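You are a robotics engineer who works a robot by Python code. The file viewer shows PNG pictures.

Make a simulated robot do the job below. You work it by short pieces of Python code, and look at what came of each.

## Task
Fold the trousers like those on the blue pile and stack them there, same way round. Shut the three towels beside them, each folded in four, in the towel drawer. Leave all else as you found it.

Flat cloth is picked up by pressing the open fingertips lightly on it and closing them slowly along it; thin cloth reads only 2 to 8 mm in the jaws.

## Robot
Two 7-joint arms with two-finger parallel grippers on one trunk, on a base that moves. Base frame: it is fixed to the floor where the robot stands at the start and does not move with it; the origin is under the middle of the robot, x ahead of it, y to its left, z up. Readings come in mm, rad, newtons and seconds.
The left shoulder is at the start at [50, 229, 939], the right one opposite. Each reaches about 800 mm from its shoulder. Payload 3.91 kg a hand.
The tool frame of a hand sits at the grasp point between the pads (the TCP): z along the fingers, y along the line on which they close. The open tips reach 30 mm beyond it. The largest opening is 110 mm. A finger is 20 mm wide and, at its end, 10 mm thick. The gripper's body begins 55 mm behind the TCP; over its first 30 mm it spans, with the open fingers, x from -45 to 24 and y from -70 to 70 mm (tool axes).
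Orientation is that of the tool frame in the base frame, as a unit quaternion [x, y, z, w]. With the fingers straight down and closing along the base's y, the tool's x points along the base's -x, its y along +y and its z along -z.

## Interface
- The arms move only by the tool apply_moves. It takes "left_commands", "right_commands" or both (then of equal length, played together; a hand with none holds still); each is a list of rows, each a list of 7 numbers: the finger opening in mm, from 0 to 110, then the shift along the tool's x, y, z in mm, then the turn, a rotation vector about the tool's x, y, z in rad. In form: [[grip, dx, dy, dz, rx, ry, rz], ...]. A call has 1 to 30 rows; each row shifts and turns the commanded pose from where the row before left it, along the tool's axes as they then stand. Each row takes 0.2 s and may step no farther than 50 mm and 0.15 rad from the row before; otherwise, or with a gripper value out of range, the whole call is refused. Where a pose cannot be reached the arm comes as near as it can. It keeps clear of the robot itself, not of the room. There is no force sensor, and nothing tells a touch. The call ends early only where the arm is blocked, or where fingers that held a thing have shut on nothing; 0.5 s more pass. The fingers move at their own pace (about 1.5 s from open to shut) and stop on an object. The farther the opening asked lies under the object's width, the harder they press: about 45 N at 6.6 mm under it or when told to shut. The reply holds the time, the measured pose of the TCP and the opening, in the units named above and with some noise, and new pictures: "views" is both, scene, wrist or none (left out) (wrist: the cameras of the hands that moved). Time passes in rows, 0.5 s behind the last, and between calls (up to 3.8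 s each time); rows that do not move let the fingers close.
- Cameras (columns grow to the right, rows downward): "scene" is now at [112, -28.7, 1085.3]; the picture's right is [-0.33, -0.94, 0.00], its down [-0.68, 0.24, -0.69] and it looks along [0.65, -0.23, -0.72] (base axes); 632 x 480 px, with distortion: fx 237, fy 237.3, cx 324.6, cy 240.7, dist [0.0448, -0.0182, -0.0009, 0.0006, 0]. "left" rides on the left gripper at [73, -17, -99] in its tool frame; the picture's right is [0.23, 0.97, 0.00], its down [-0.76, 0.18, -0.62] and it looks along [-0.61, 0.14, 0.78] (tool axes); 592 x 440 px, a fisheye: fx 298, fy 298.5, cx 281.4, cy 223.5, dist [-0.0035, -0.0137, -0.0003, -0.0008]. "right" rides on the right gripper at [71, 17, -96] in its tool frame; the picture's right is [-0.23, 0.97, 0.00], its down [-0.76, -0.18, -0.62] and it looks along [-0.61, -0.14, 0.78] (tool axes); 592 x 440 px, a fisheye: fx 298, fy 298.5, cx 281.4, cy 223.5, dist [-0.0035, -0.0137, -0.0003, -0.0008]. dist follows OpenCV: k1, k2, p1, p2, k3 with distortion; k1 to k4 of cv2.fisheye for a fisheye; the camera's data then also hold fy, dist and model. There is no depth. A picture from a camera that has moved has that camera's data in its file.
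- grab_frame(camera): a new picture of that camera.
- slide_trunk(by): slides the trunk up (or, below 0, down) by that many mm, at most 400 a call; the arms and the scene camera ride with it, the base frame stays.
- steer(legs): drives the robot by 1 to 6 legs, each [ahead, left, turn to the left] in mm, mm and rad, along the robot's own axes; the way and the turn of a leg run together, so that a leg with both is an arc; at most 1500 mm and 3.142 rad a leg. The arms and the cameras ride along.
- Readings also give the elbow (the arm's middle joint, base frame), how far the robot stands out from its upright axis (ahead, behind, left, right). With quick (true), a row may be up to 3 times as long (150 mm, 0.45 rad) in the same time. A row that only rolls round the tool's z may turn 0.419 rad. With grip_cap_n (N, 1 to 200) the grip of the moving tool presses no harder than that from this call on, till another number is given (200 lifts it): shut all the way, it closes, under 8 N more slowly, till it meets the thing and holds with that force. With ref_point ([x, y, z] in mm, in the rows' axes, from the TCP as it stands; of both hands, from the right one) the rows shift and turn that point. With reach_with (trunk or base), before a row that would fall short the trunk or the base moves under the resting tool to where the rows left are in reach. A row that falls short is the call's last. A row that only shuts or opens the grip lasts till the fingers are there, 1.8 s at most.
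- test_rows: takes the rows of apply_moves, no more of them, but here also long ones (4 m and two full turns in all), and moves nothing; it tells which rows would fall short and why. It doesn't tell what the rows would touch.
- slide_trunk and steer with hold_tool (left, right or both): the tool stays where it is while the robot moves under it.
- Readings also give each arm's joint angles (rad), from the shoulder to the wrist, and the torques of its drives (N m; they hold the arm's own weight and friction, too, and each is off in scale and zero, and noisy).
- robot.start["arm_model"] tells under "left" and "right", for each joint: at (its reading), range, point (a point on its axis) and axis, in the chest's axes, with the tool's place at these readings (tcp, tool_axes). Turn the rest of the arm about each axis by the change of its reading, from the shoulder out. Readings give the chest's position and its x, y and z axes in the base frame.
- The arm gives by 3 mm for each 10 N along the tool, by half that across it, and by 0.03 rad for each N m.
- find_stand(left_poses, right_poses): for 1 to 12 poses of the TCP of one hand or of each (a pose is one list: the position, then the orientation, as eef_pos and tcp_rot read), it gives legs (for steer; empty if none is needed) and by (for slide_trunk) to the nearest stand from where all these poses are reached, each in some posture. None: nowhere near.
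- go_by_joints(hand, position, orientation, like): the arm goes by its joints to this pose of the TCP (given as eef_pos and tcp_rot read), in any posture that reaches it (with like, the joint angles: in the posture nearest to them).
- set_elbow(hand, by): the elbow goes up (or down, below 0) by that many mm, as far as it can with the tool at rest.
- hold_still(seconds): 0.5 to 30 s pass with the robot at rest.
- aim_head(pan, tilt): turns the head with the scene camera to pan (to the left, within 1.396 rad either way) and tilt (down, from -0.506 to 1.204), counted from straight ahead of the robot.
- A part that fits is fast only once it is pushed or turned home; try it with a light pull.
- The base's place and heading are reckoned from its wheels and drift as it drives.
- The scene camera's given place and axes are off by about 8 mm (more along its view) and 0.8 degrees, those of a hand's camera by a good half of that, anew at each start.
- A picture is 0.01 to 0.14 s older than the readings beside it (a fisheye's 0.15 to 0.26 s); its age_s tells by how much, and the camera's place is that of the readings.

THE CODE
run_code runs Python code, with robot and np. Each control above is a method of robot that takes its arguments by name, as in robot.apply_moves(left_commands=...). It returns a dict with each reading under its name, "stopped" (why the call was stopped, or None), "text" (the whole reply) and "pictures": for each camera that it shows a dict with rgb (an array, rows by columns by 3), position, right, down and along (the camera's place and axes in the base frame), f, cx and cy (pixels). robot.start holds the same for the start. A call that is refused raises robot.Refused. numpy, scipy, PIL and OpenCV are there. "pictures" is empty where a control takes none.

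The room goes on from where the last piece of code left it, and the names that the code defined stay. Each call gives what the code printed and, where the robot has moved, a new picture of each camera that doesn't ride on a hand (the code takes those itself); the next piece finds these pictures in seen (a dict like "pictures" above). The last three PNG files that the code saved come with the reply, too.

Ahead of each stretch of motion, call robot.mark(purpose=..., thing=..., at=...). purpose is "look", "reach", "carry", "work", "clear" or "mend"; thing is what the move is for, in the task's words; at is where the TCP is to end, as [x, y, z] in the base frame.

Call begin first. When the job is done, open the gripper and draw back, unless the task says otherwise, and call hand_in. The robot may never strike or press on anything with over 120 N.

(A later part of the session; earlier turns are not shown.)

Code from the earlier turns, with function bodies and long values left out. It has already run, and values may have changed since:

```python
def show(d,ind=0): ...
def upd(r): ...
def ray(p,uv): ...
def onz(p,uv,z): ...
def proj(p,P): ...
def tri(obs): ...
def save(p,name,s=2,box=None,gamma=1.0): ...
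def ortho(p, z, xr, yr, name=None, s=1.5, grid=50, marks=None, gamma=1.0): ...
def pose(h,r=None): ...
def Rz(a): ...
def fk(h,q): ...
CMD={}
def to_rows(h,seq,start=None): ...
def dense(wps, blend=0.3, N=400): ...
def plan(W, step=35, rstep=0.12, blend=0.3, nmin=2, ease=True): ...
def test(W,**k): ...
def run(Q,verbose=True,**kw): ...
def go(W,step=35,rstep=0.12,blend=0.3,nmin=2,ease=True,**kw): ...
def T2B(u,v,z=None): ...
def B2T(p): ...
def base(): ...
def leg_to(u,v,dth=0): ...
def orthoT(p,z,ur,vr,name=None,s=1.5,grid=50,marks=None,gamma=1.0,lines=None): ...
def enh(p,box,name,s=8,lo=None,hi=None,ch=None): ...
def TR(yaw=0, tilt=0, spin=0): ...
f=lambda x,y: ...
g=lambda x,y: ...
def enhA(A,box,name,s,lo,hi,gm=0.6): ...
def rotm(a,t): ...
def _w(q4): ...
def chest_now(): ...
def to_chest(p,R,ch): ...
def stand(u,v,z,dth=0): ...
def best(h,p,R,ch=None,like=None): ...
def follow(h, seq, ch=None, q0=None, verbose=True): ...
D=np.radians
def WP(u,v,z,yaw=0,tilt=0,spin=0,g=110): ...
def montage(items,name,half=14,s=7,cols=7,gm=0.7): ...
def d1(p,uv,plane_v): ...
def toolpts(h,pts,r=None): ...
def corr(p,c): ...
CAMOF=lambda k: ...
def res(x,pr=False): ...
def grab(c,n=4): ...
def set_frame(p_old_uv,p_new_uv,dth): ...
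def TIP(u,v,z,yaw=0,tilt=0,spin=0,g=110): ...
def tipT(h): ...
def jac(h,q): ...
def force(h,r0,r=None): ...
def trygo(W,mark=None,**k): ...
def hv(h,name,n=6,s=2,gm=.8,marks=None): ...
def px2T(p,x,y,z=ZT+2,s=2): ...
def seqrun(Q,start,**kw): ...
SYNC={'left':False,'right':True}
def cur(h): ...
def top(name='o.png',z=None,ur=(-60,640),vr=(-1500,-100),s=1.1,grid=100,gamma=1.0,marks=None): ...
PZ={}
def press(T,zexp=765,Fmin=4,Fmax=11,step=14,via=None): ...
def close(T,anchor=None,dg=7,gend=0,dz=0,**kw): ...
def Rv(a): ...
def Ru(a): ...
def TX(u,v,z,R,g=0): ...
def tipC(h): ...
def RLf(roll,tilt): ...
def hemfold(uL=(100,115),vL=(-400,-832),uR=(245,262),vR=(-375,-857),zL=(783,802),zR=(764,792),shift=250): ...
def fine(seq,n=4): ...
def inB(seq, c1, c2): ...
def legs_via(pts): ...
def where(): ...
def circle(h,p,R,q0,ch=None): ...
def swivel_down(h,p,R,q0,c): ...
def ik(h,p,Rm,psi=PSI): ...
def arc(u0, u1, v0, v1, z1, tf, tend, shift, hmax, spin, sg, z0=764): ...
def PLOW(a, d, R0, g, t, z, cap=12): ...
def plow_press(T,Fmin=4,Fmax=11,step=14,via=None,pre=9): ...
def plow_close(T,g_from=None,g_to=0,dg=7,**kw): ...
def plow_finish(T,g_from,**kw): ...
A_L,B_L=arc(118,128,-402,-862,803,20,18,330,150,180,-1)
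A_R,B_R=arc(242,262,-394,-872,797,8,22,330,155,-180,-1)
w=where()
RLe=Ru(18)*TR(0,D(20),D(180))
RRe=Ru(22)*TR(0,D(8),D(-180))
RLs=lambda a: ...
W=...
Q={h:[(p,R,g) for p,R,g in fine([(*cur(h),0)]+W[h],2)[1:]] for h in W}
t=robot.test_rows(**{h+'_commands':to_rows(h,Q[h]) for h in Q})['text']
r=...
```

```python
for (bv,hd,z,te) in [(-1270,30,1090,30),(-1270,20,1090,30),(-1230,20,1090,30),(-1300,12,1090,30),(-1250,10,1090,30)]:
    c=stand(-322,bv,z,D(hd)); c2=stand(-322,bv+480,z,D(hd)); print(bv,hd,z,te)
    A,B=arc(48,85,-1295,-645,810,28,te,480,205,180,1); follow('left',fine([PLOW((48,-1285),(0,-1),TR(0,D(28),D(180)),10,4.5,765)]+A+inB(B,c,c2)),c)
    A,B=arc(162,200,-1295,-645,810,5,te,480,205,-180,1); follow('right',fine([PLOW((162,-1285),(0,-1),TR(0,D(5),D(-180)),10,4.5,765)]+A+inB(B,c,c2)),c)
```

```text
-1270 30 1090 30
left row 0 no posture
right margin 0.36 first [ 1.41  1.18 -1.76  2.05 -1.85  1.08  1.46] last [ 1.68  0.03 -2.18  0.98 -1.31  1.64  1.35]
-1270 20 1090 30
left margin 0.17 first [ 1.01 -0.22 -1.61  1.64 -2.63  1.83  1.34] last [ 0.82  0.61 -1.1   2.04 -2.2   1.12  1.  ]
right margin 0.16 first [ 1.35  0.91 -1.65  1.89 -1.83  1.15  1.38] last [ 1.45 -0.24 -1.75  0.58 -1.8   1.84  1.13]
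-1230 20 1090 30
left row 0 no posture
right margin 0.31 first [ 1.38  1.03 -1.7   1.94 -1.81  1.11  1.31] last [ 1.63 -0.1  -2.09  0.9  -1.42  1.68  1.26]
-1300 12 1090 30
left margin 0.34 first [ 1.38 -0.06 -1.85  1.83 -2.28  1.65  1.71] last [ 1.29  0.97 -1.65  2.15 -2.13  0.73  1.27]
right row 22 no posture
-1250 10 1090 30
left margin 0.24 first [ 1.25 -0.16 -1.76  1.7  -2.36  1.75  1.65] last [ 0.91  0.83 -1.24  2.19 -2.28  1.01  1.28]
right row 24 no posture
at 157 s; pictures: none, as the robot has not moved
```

```python
robot.mark(purpose='reach',thing='trousers: waistband',at=list(T2B(160,-1315,810)))
r=upd(robot.steer(legs=legs_via([(-336,-1100,24),(-326,-1285,19)]))); print(r['stopped'],where(),tipC('left'),tipC('right'))
for h in ['left','right']: CMD[h]=pose(h); SYNC[h]=True
W={'left':[TIP(60,-1325,850,0,26,180,60),TIP(50,-1318,820,0,28,180,64)],'right':[TIP(190,-1340,855,0,5,-180,60),TIP(165,-1318,822,0,5,-180,64)]}
r=trygo(W,step=28)
PL=hv('left','l.png',marks=[(0,-1300,762),(50,-1350,762),(50,-1286,762)]); PR=hv('right','r.png',marks=[(165,-1350,762),(165,-1286,762)])
P=top(ur=(-60,550),vr=(-1720,-550),s=1.3,grid=50)
```

```text
None [ -325.  -1286.4    18.3  1090.9] [  100.6 -1394.7   849.8] [  231.6 -1446.1   850.3]
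7 rows: every row is in reach
left pos [  436.8 -1314.8   851.3] err [-0.  -0.6  0.1] rot err 0.004 gap 64.0 q [1.351, -0.138, -1.648, 1.785, -2.278, 1.593, 1.604]
right pos [  561.9 -1332.1   852.4] err [-0.1 -0.9 -0.2] rot err 0.001 gap 64.0 q [1.183, 0.752, -1.234, 1.834, -1.911, 1.682, 1.328]
at 163 s; pictures: scene, l.png, r.png, o.png
```

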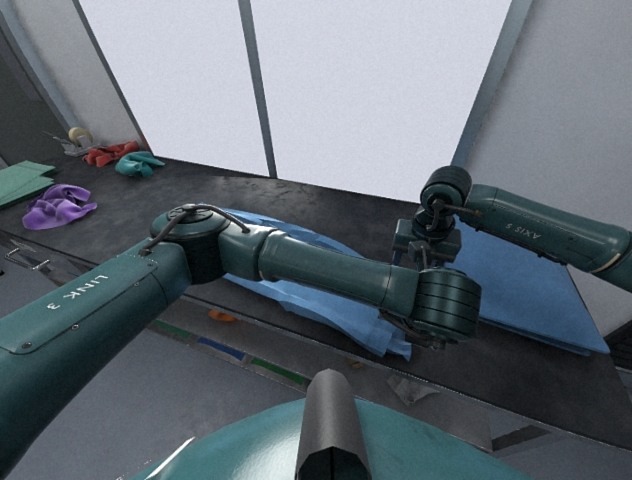

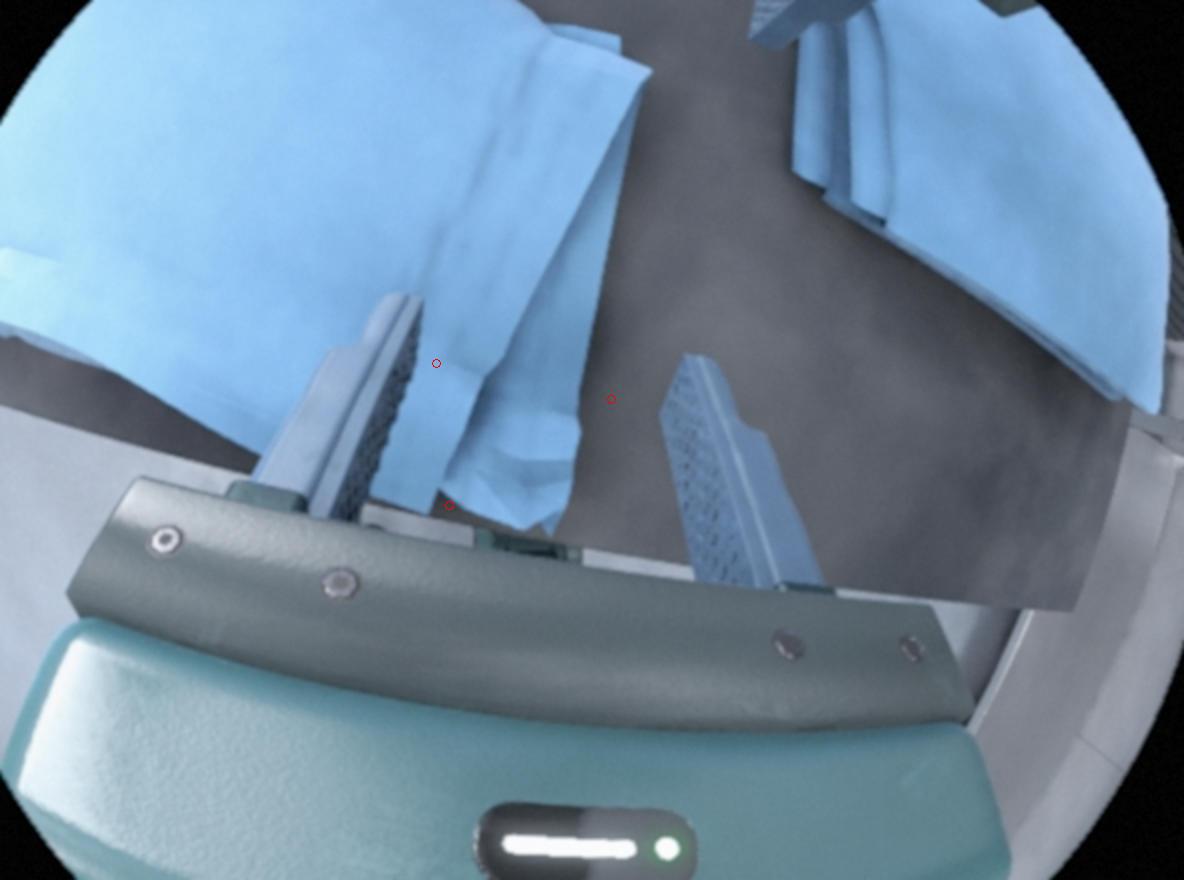

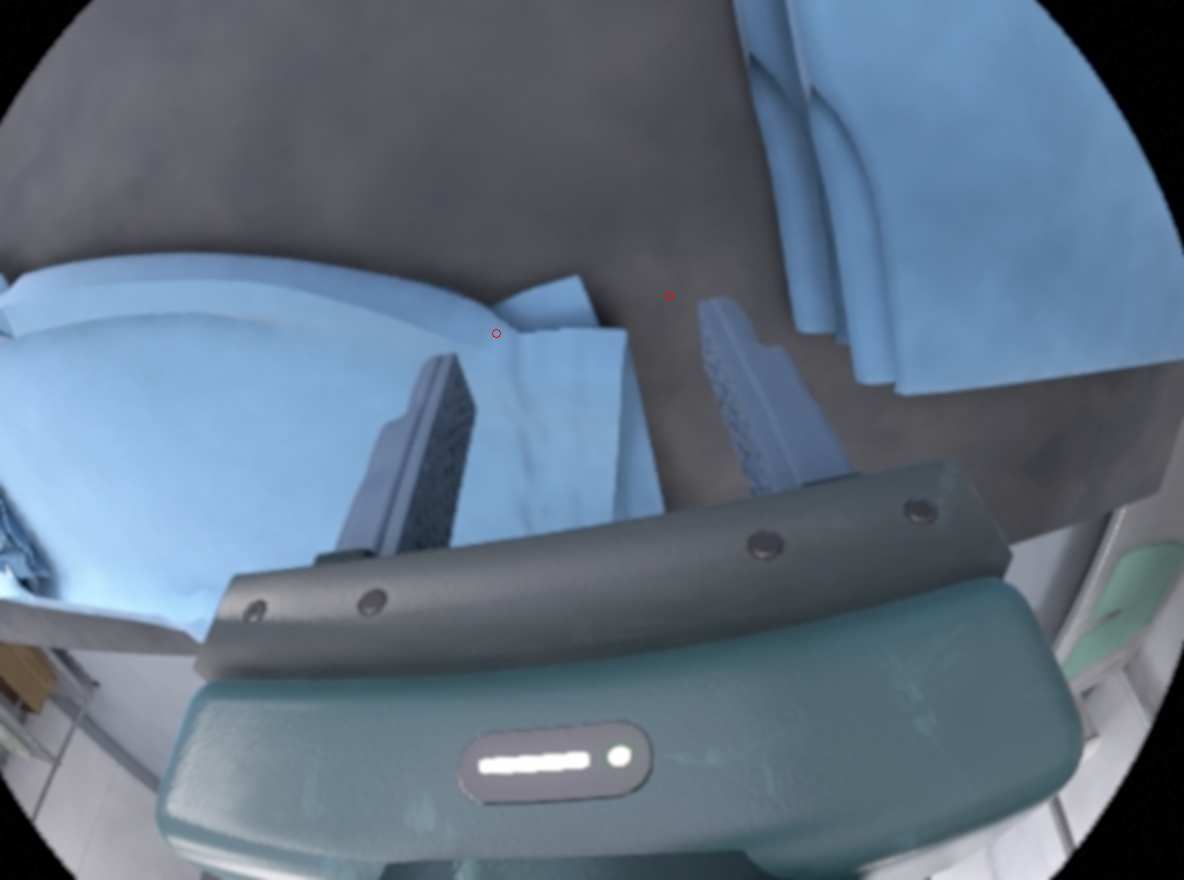

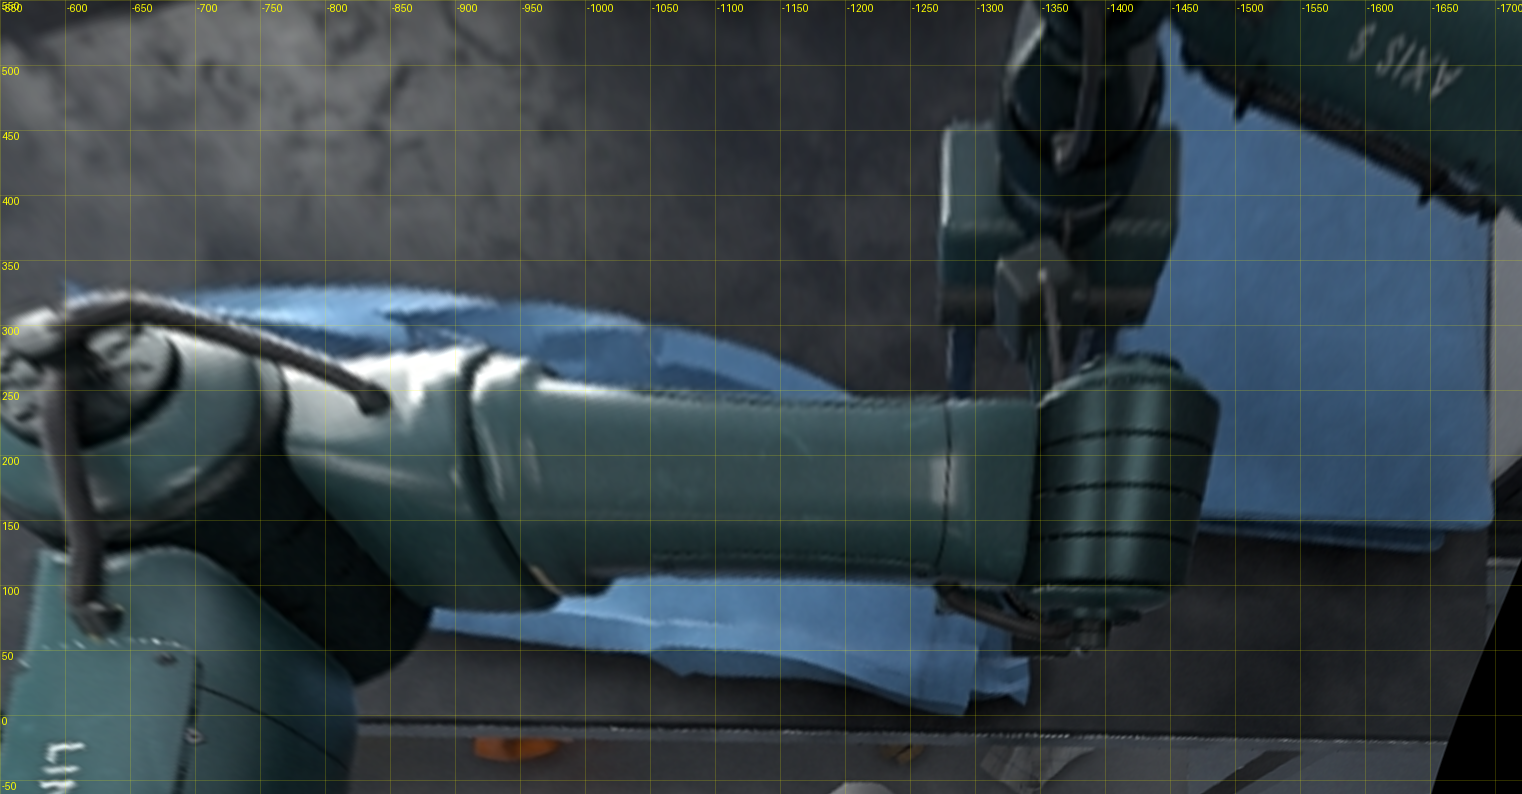

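```python
T={'left':dict(a=(38,-1273),d=(0,-1),R=TR(0,D(28),D(180)),g=74,t=4.5),'right':dict(a=(138,-1286),d=(0,-1),R=TR(0,D(5),D(-180)),g=58,t=4.5)}
plow_press(T,via={h:[PLOW(T[h]['a'],T[h]['d'],T[h]['R'],T[h]['g'],4.5,800)] for h in T})
r=plow_close(T,g_to=30,grip_cap_n=16)
PL=hv('left','l.png'); PR=hv('right','r.png')
```

```text
6 rows: every row is in reach
left dz -3 lag [-0.9 -0.5  3.2] [-2.3  1.7  7.9]
right dz -3 lag [-0.   0.2  2.8] [-0.4 -0.7  4.1]
left tip [   45.7 -1295.3   770.5] [-3.2 -9.2  7.2] gap 49.9
right tip [  146.4 -1303.4   767.7] [-2.3 -6.7  6.6] gap 35.9
at 168 s; pictures: scene, l.png, r.png
```

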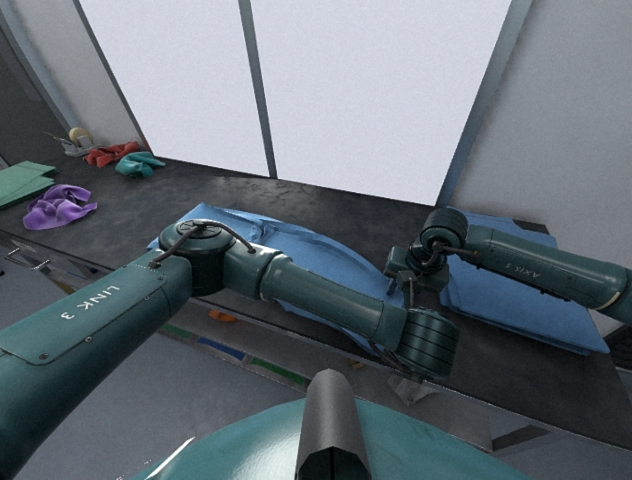

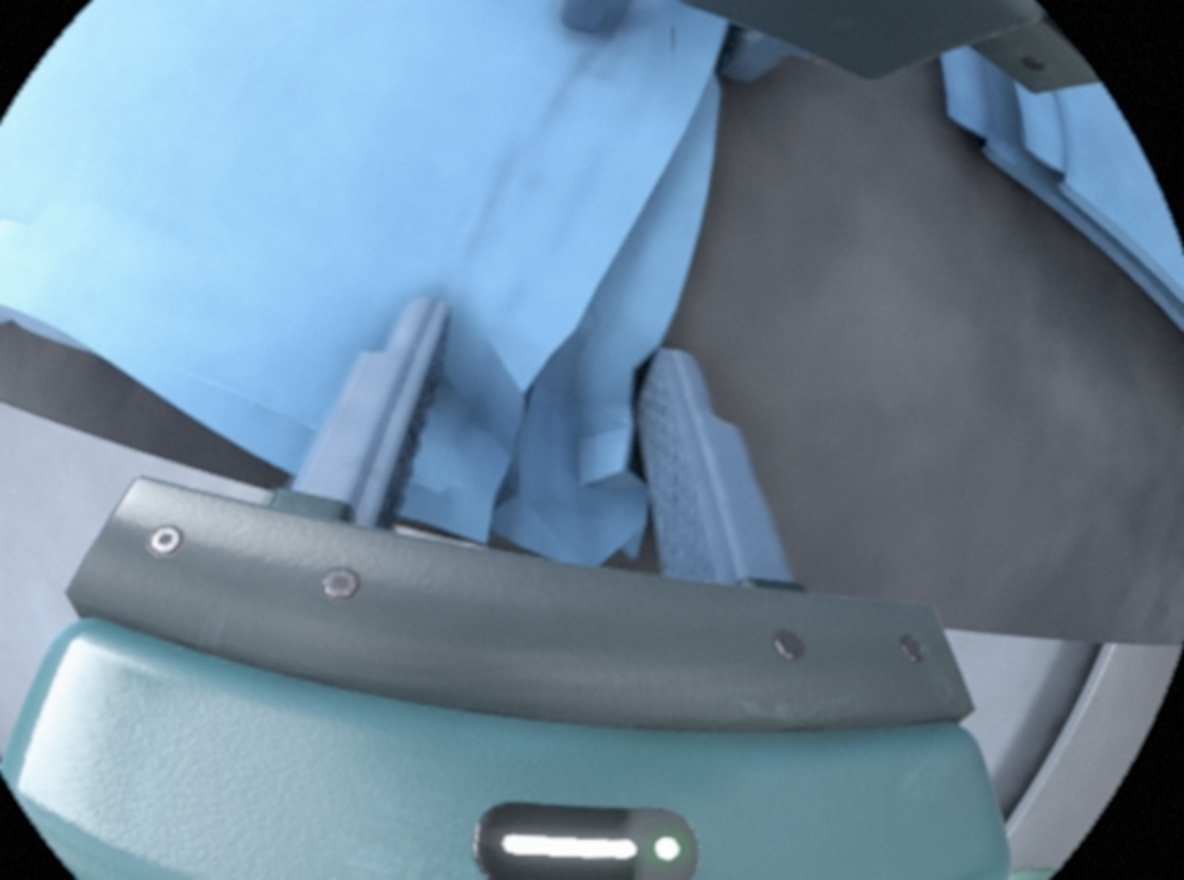

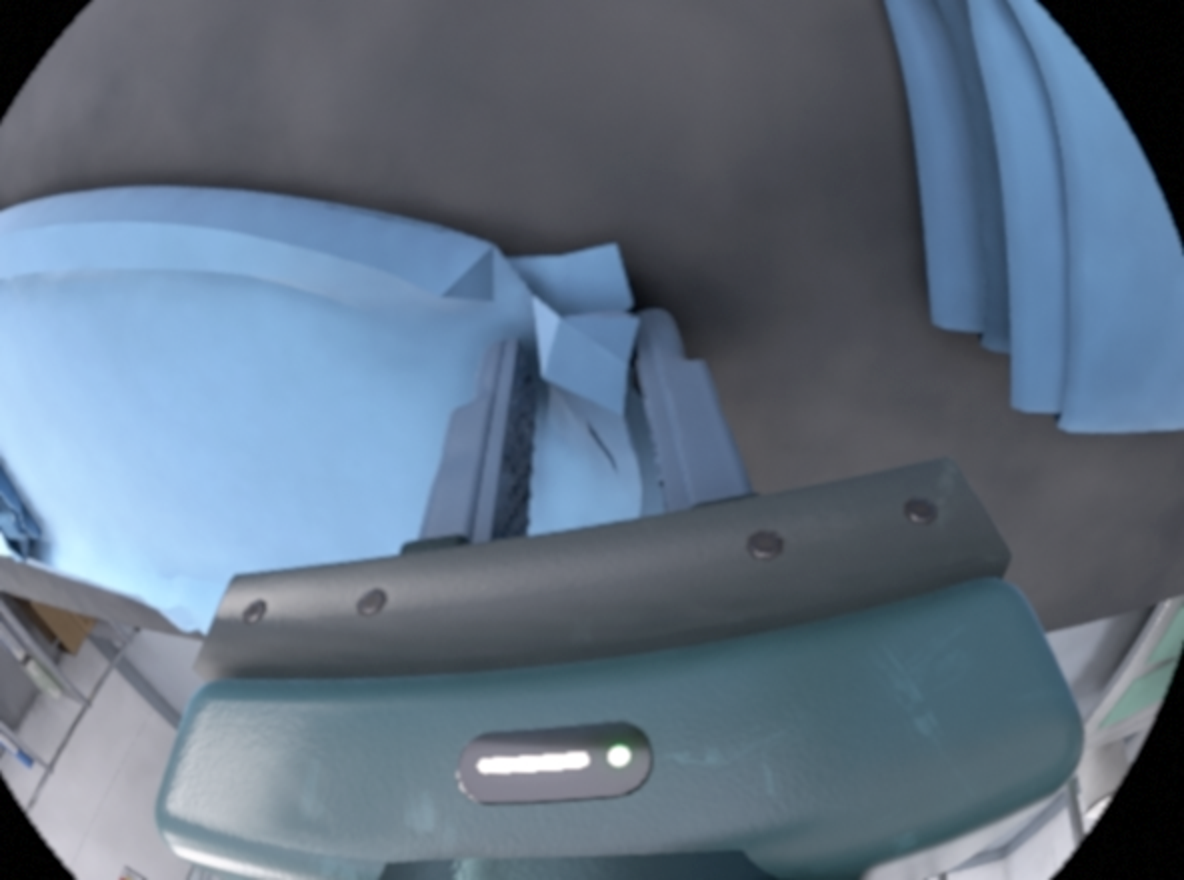

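```python
PZ['left']=-2; PZ['right']=-2.5
plow_finish(T,30,grip_cap_n=30,dg=5)
PL=hv('left','l.png'); PR=hv('right','r.png')
```

```text
left tip [   49.  -1276.5   773.4] [ 3.6  1.3 11.5] gap 7.0
right tip [  145.4 -1288.8   769.5] [-2.5 -1.2  7. ] gap 11.3
at 170 s; pictures: scene, l.png, r.png
```

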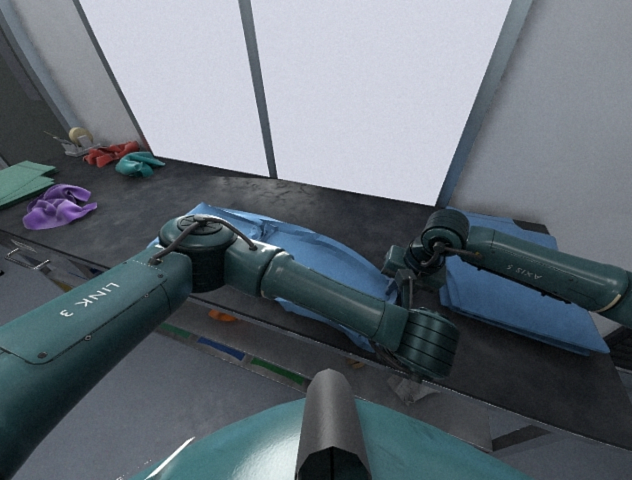

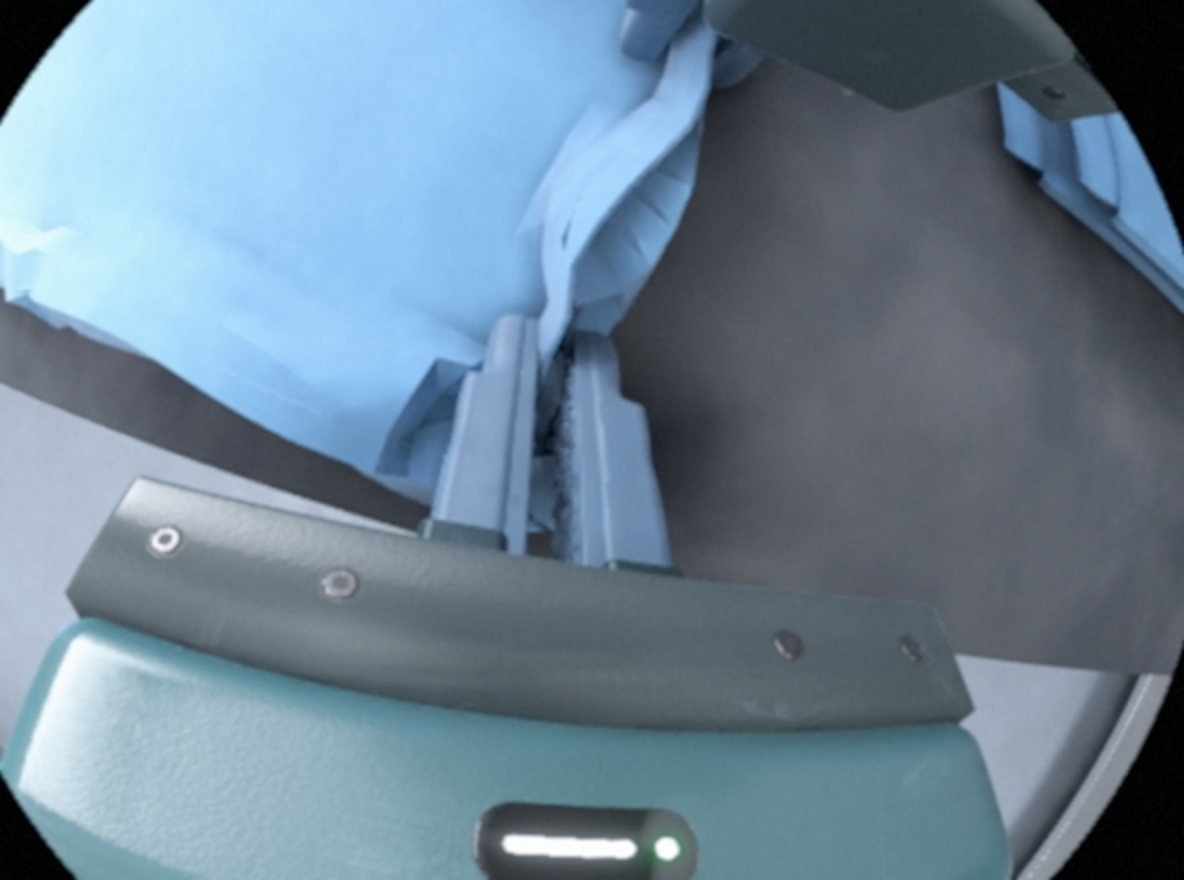

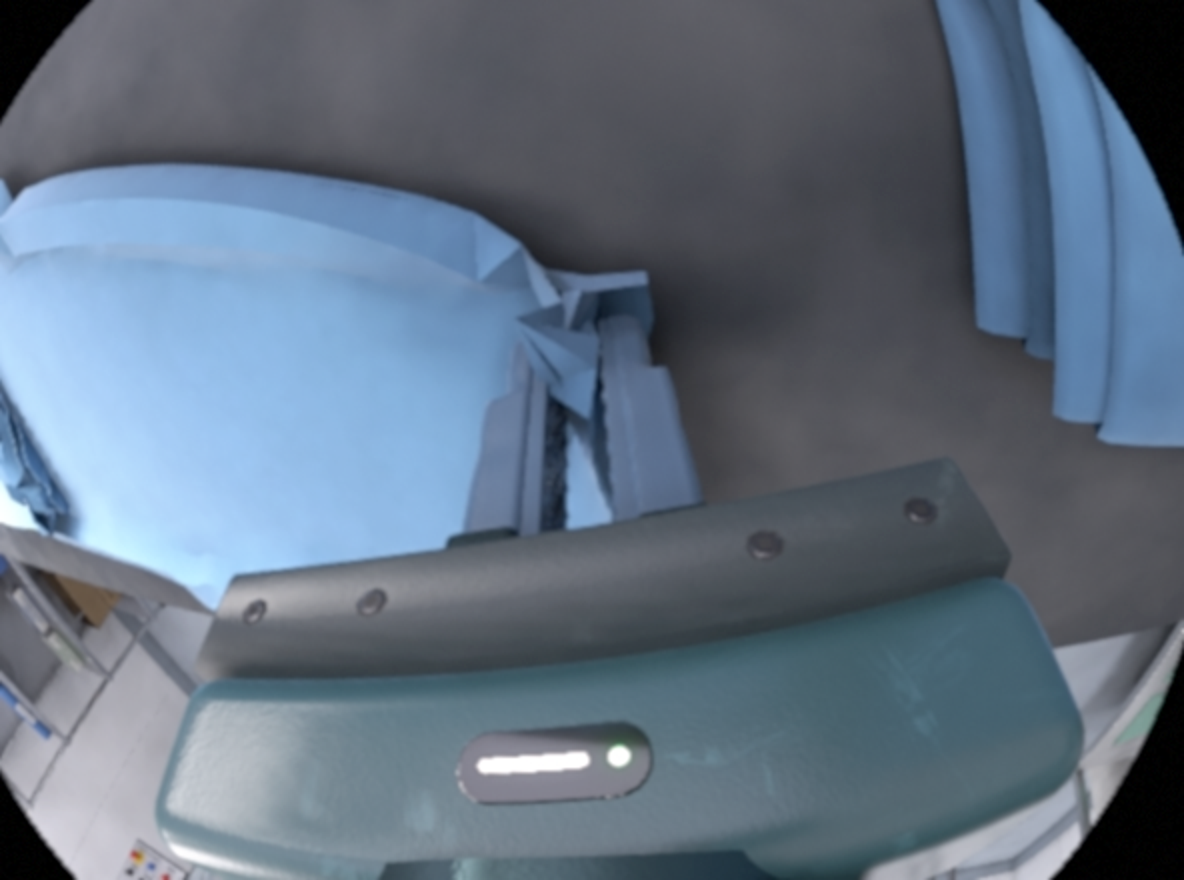

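```python
A_L,B_L=arc(48,82,-1277,-648,812,28,28,470,205,180,1); A_R,B_R=arc(146,184,-1289,-634,812,5,20,470,205,-180,1)
robot.mark(purpose='work',thing='trousers: fold the waist part over the hems',at=[float(x) for x in B_R[-1][0]])
c=chest_now(); w=where(); c2=stand(w[0],w[1]+470,w[3],D(w[2]))
test({'left':A_L+inB(B_L,c,c2),'right':A_R+inB(B_R,c,c2)},step=20)
r=trygo({'left':A_L[:1],'right':A_R[:1]},step=14)
PL=hv('left','l.png'); PR=hv('right','r.png')
```

```text
23 rows: every row is in reach
7 rows: every row is in reach
left pos [  433.4 -1261.9   868.1] err [ 0.4 -0.  -0.3] rot err 0.004 gap 6.6 q [1.382, 0.033, -1.62, 1.972, -2.26, 1.614, 1.604]
right pos [  540.1 -1286.9   872.1] err [ 0.  -0.1  0.3] rot err 0.004 gap 10.9 q [1.225, 0.635, -1.241, 1.859, -1.89, 1.751, 1.463]
at 172 s; pictures: scene, l.png, r.png
```

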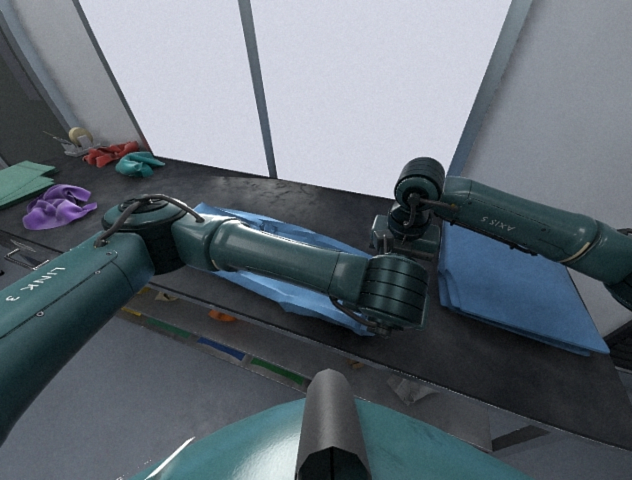

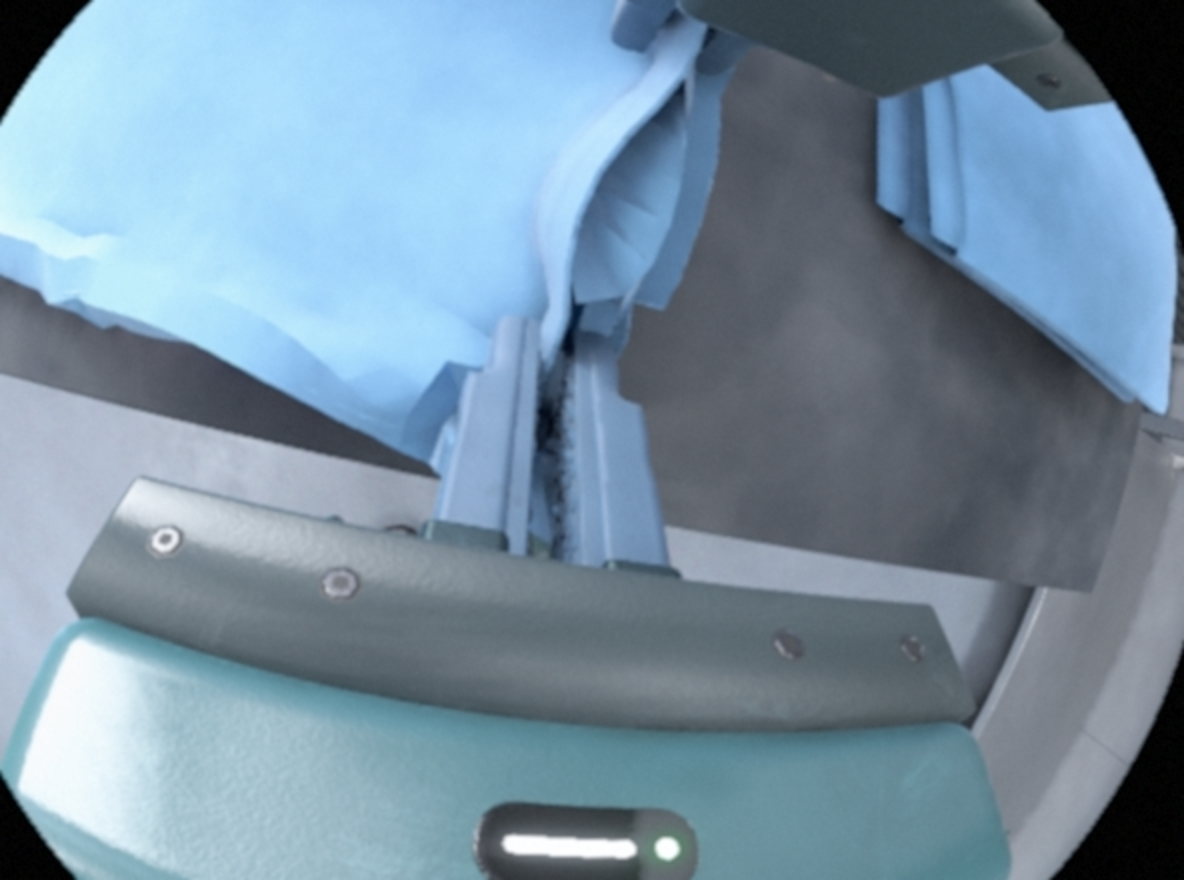

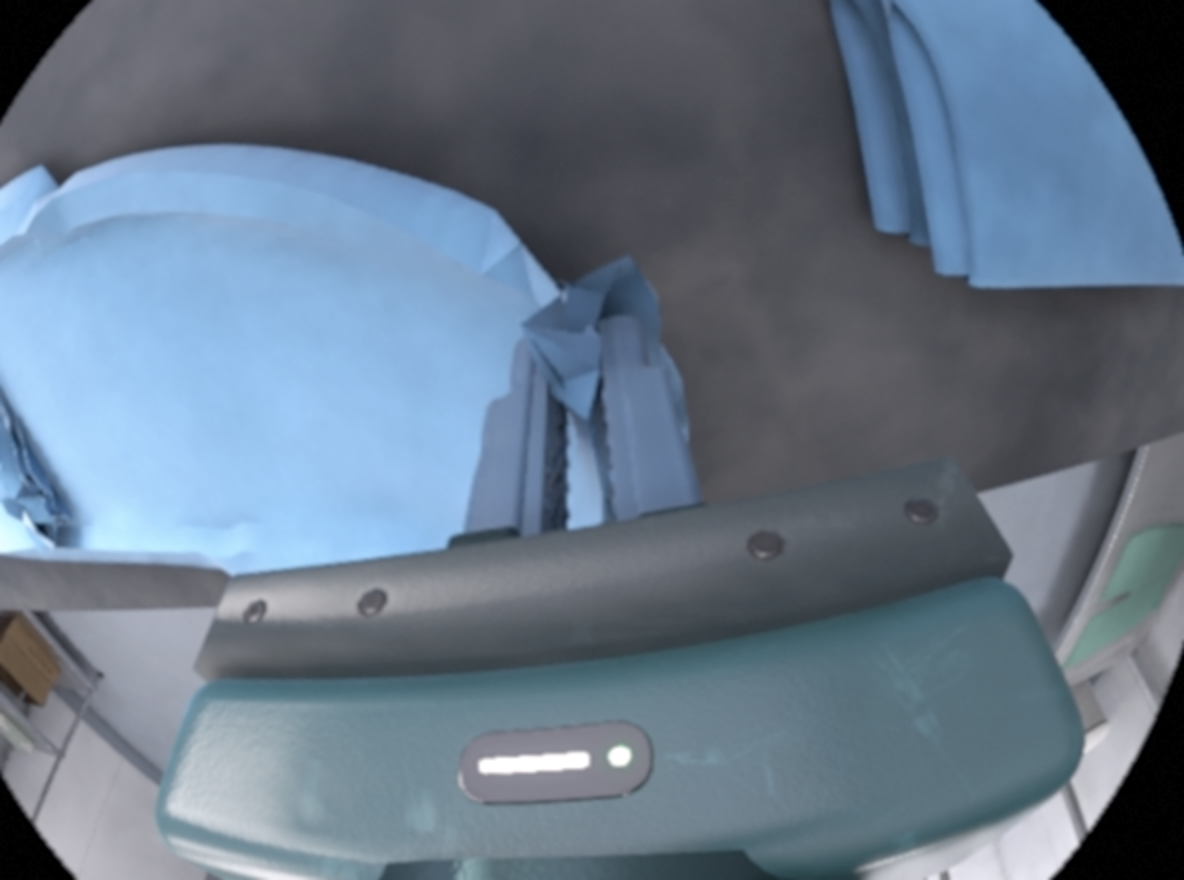

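```python
r=go({'left':A_L[1:],'right':A_R[1:]},step=20,verbose=False); print(r['left_finger_gap'],r['right_finger_gap'])
PL=hv('left','l.png',s=1.5); PR=hv('right','r.png',s=1.5); save(grab('scene'),'s.png',s=3,box=(150,100,520,380))
```

```text
6.6 10.5
at 175 s; pictures: scene, l.png, r.png, s.png
```

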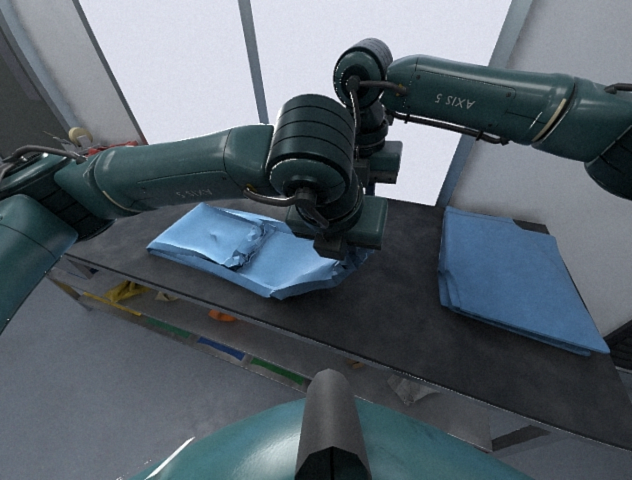

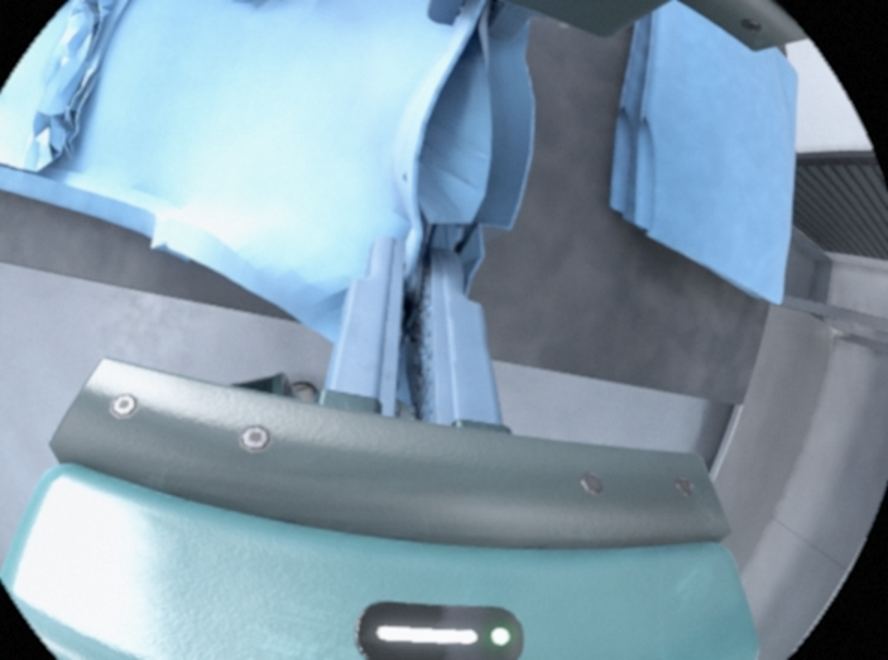

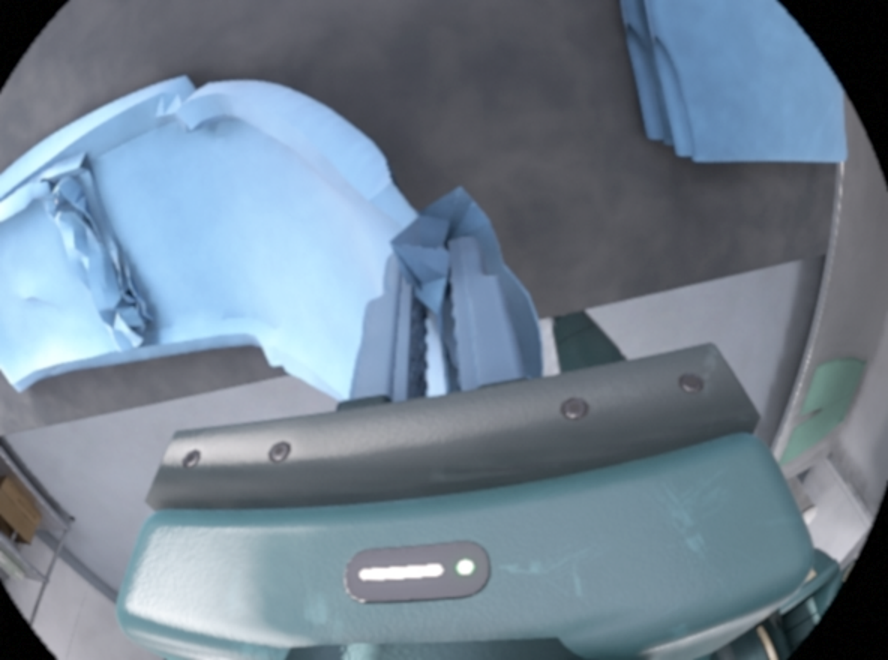

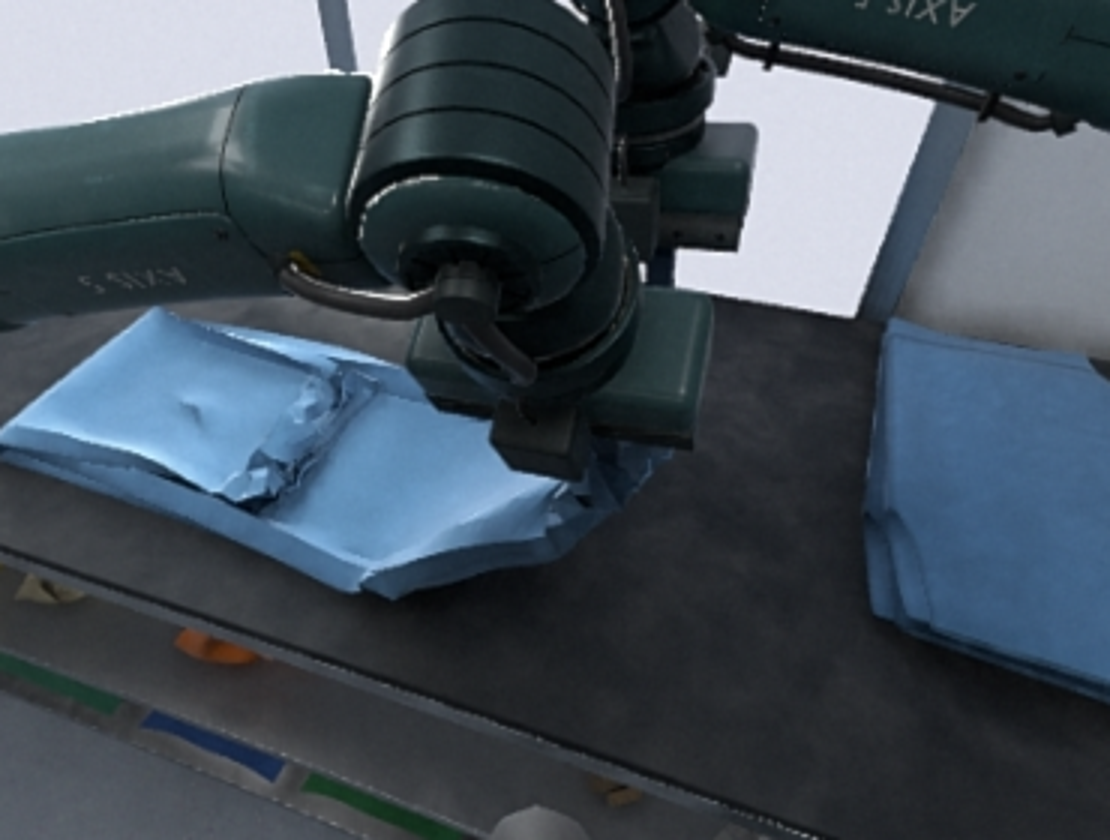

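```python
w=where()
r=upd(robot.steer(legs=legs_via([(w[0]-2,w[1]+470,w[2])]))); print(r['stopped'],where(),tipC('left'),tipC('right'),r['left_finger_gap'],r['right_finger_gap'])
for h in ['left','right']: CMD[h]=pose(h)
r=trygo({'left':B_L[1:3],'right':B_R[1:3]},step=16)
P=top(ur=(-60,450),vr=(-1200,-450),s=1.8,grid=50); PR=hv('right','r.png',s=1.5); PL=hv('left','l.png',s=1.5)
```

```text
None [-328.9 -814.1   17.9 1091.3] [  57.2 -731.1  968.5] [ 155.8 -731.4  969. ] 6.6 10.5
11 rows: every row is in reach
left pos [ 550.6 -652.7  880.7] err [ 0.4 -1.   0.5] rot err 0.007 gap 6.2 q [1.124, 0.712, -1.274, 2.11, -2.084, 1.131, 1.152]
right pos [ 663.6 -657.7  885. ] err [-0.4 -1.1  0.3] rot err 0.005 gap 10.1 q [1.583, -0.169, -1.717, 0.789, -1.637, 1.742, 1.246]
at 182 s; pictures: scene, o.png, r.png, l.png
```

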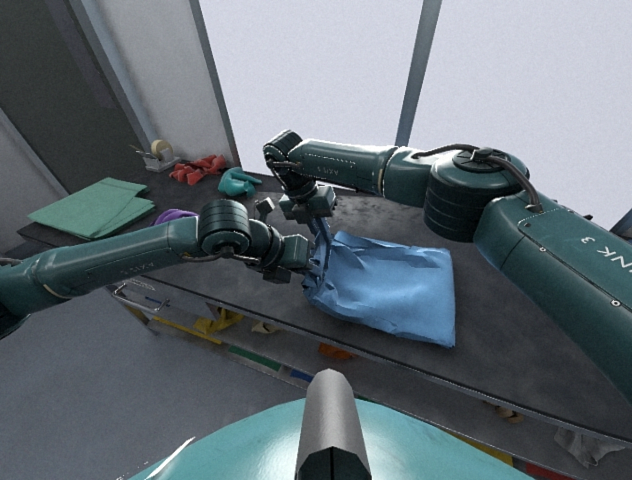

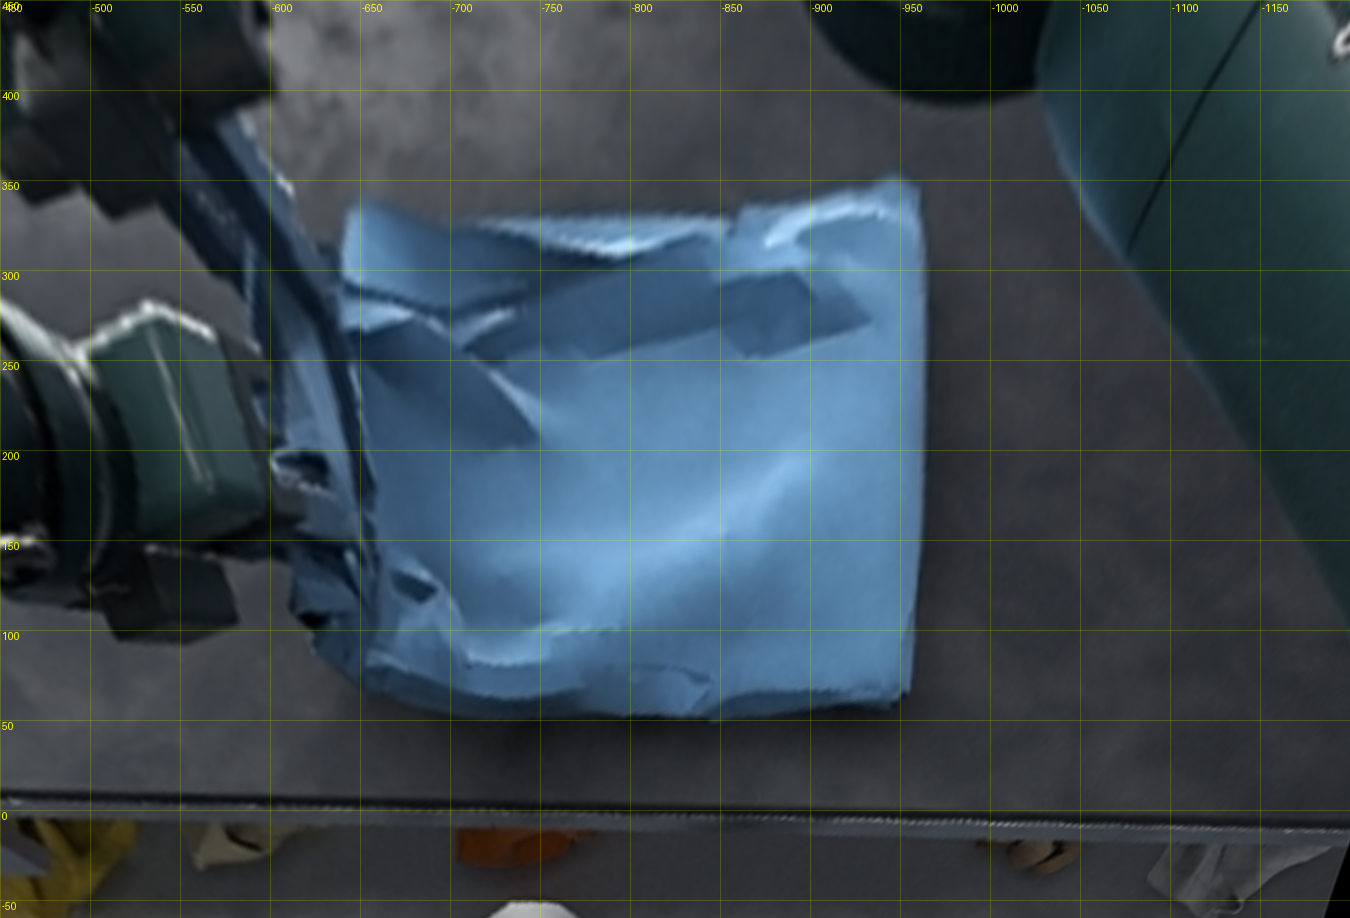

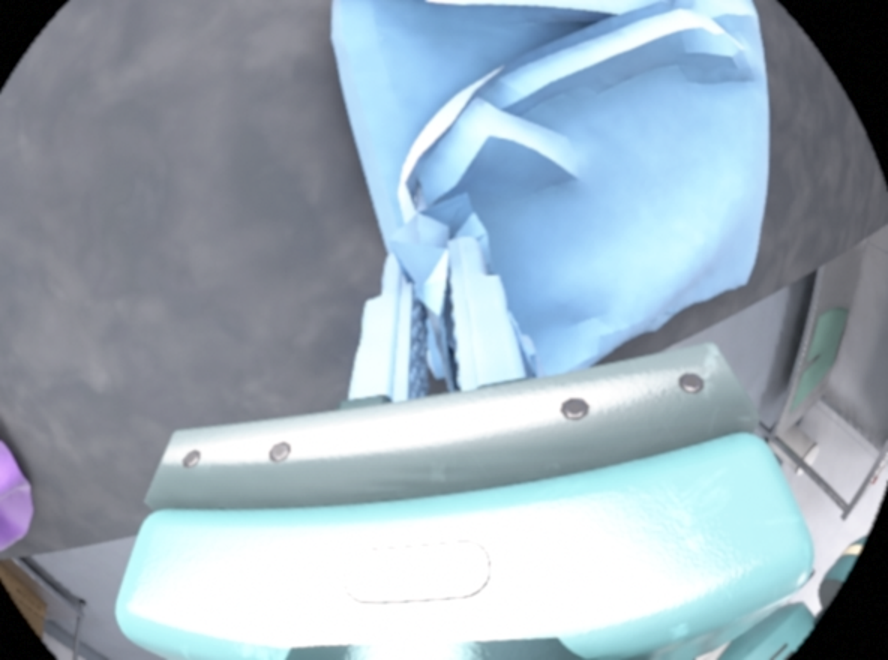

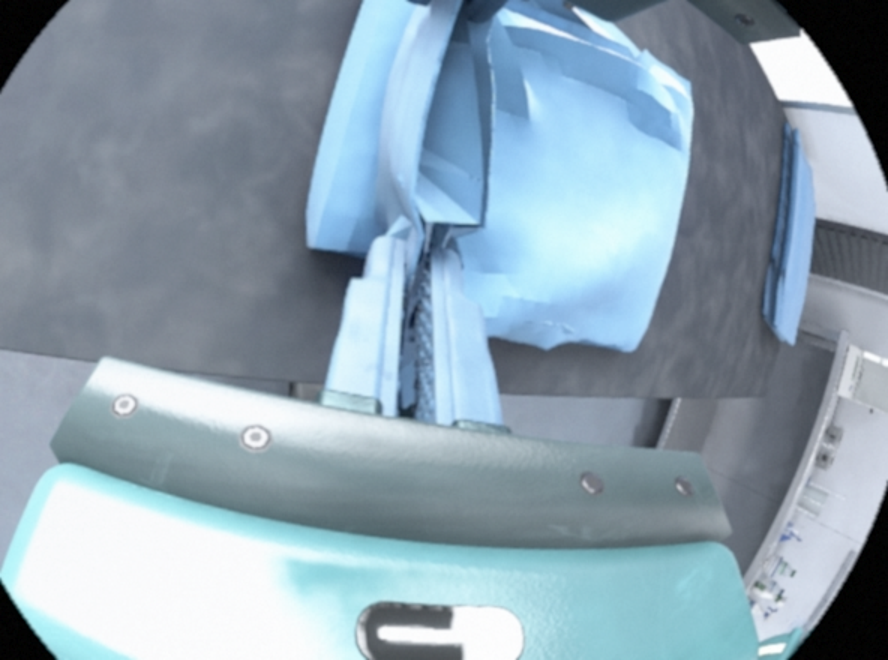

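```python
RLe=Ru(-30)*TR(0,D(26),D(180)); RRe=Ru(-20)*TR(0,D(5),D(-180))
r=trygo({'left':[TX(82,-642,825,RLe),TX(82,-636,794,RLe)],'right':[TX(184,-630,825,RRe),TX(184,-624,794,RRe)]},step=12)
robot.mark(purpose='clear',thing='trousers: waistband',at=list(T2B(184,-540,850)))
RRs=lambda a:Ru(a)*TR(0,D(5),D(-180)); RLs=lambda a:Ru(a)*TR(0,D(26),D(180))
W={'left':[TX(82,-634,794,RLs(-28),20),TX(82,-624,792,RLs(-24),36),TX(82,-590,786,RLs(-20),38),TX(82,-555,782,RLs(-16),38),TX(82,-530,850,RLs(-10),50)],
   'right':[TX(184,-622,794,RRs(-18),22),TX(184,-612,790,RRs(-12),36),TX(184,-580,783,RRs(0),38),TX(184,-545,779,RRs(10),38),TX(184,-535,850,RRs(14),50)]}
Q={h:[(p,R,g) for p,R,g in fine([(*cur(h),0)]+W[h],3)[1:]] for h in W}
t=robot.test_rows(**{h+'_commands':to_rows(h,Q[h]) for h in Q})['text']; print(t)
if 'every row' in t: r=run(Q)
PL=hv('left','l.png',gm=1.2); PR=hv('right','r.png',gm=1.2); P=top(ur=(-60,450),vr=(-1200,-450),s=1.8,grid=50,z=780)
```

```text
7 rows: every row is in reach
left pos [ 554.6 -628.9  817.8] err [ 0.3 -0.6  0.4] rot err 0.006 gap 6.2 q [0.995, 0.792, -1.312, 2.005, -2.042, 0.909, 0.984]
right pos [ 666.6 -636.   822.6] err [-0.4 -1.2  0.5] rot err 0.007 gap 10.1 q [1.44, -0.393, -1.792, 0.384, -1.693, 1.66, 1.091]
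every row is in reach
left pos [ 567.3 -532.4  877.3] err [-0.1 -0.4  0.7] rot err 0.003 gap 50.3 q [1.211, 0.923, -1.299, 2.049, -1.977, 1.216, 0.841]
right pos [ 676.3 -565.   880. ] err [-0.3 -1.1  1. ] rot err 0.006 gap 49.9 q [1.515, -0.117, -1.573, 0.862, -1.639, 1.279, 1.311]
at 187 s; pictures: scene, l.png, r.png, o.png
```

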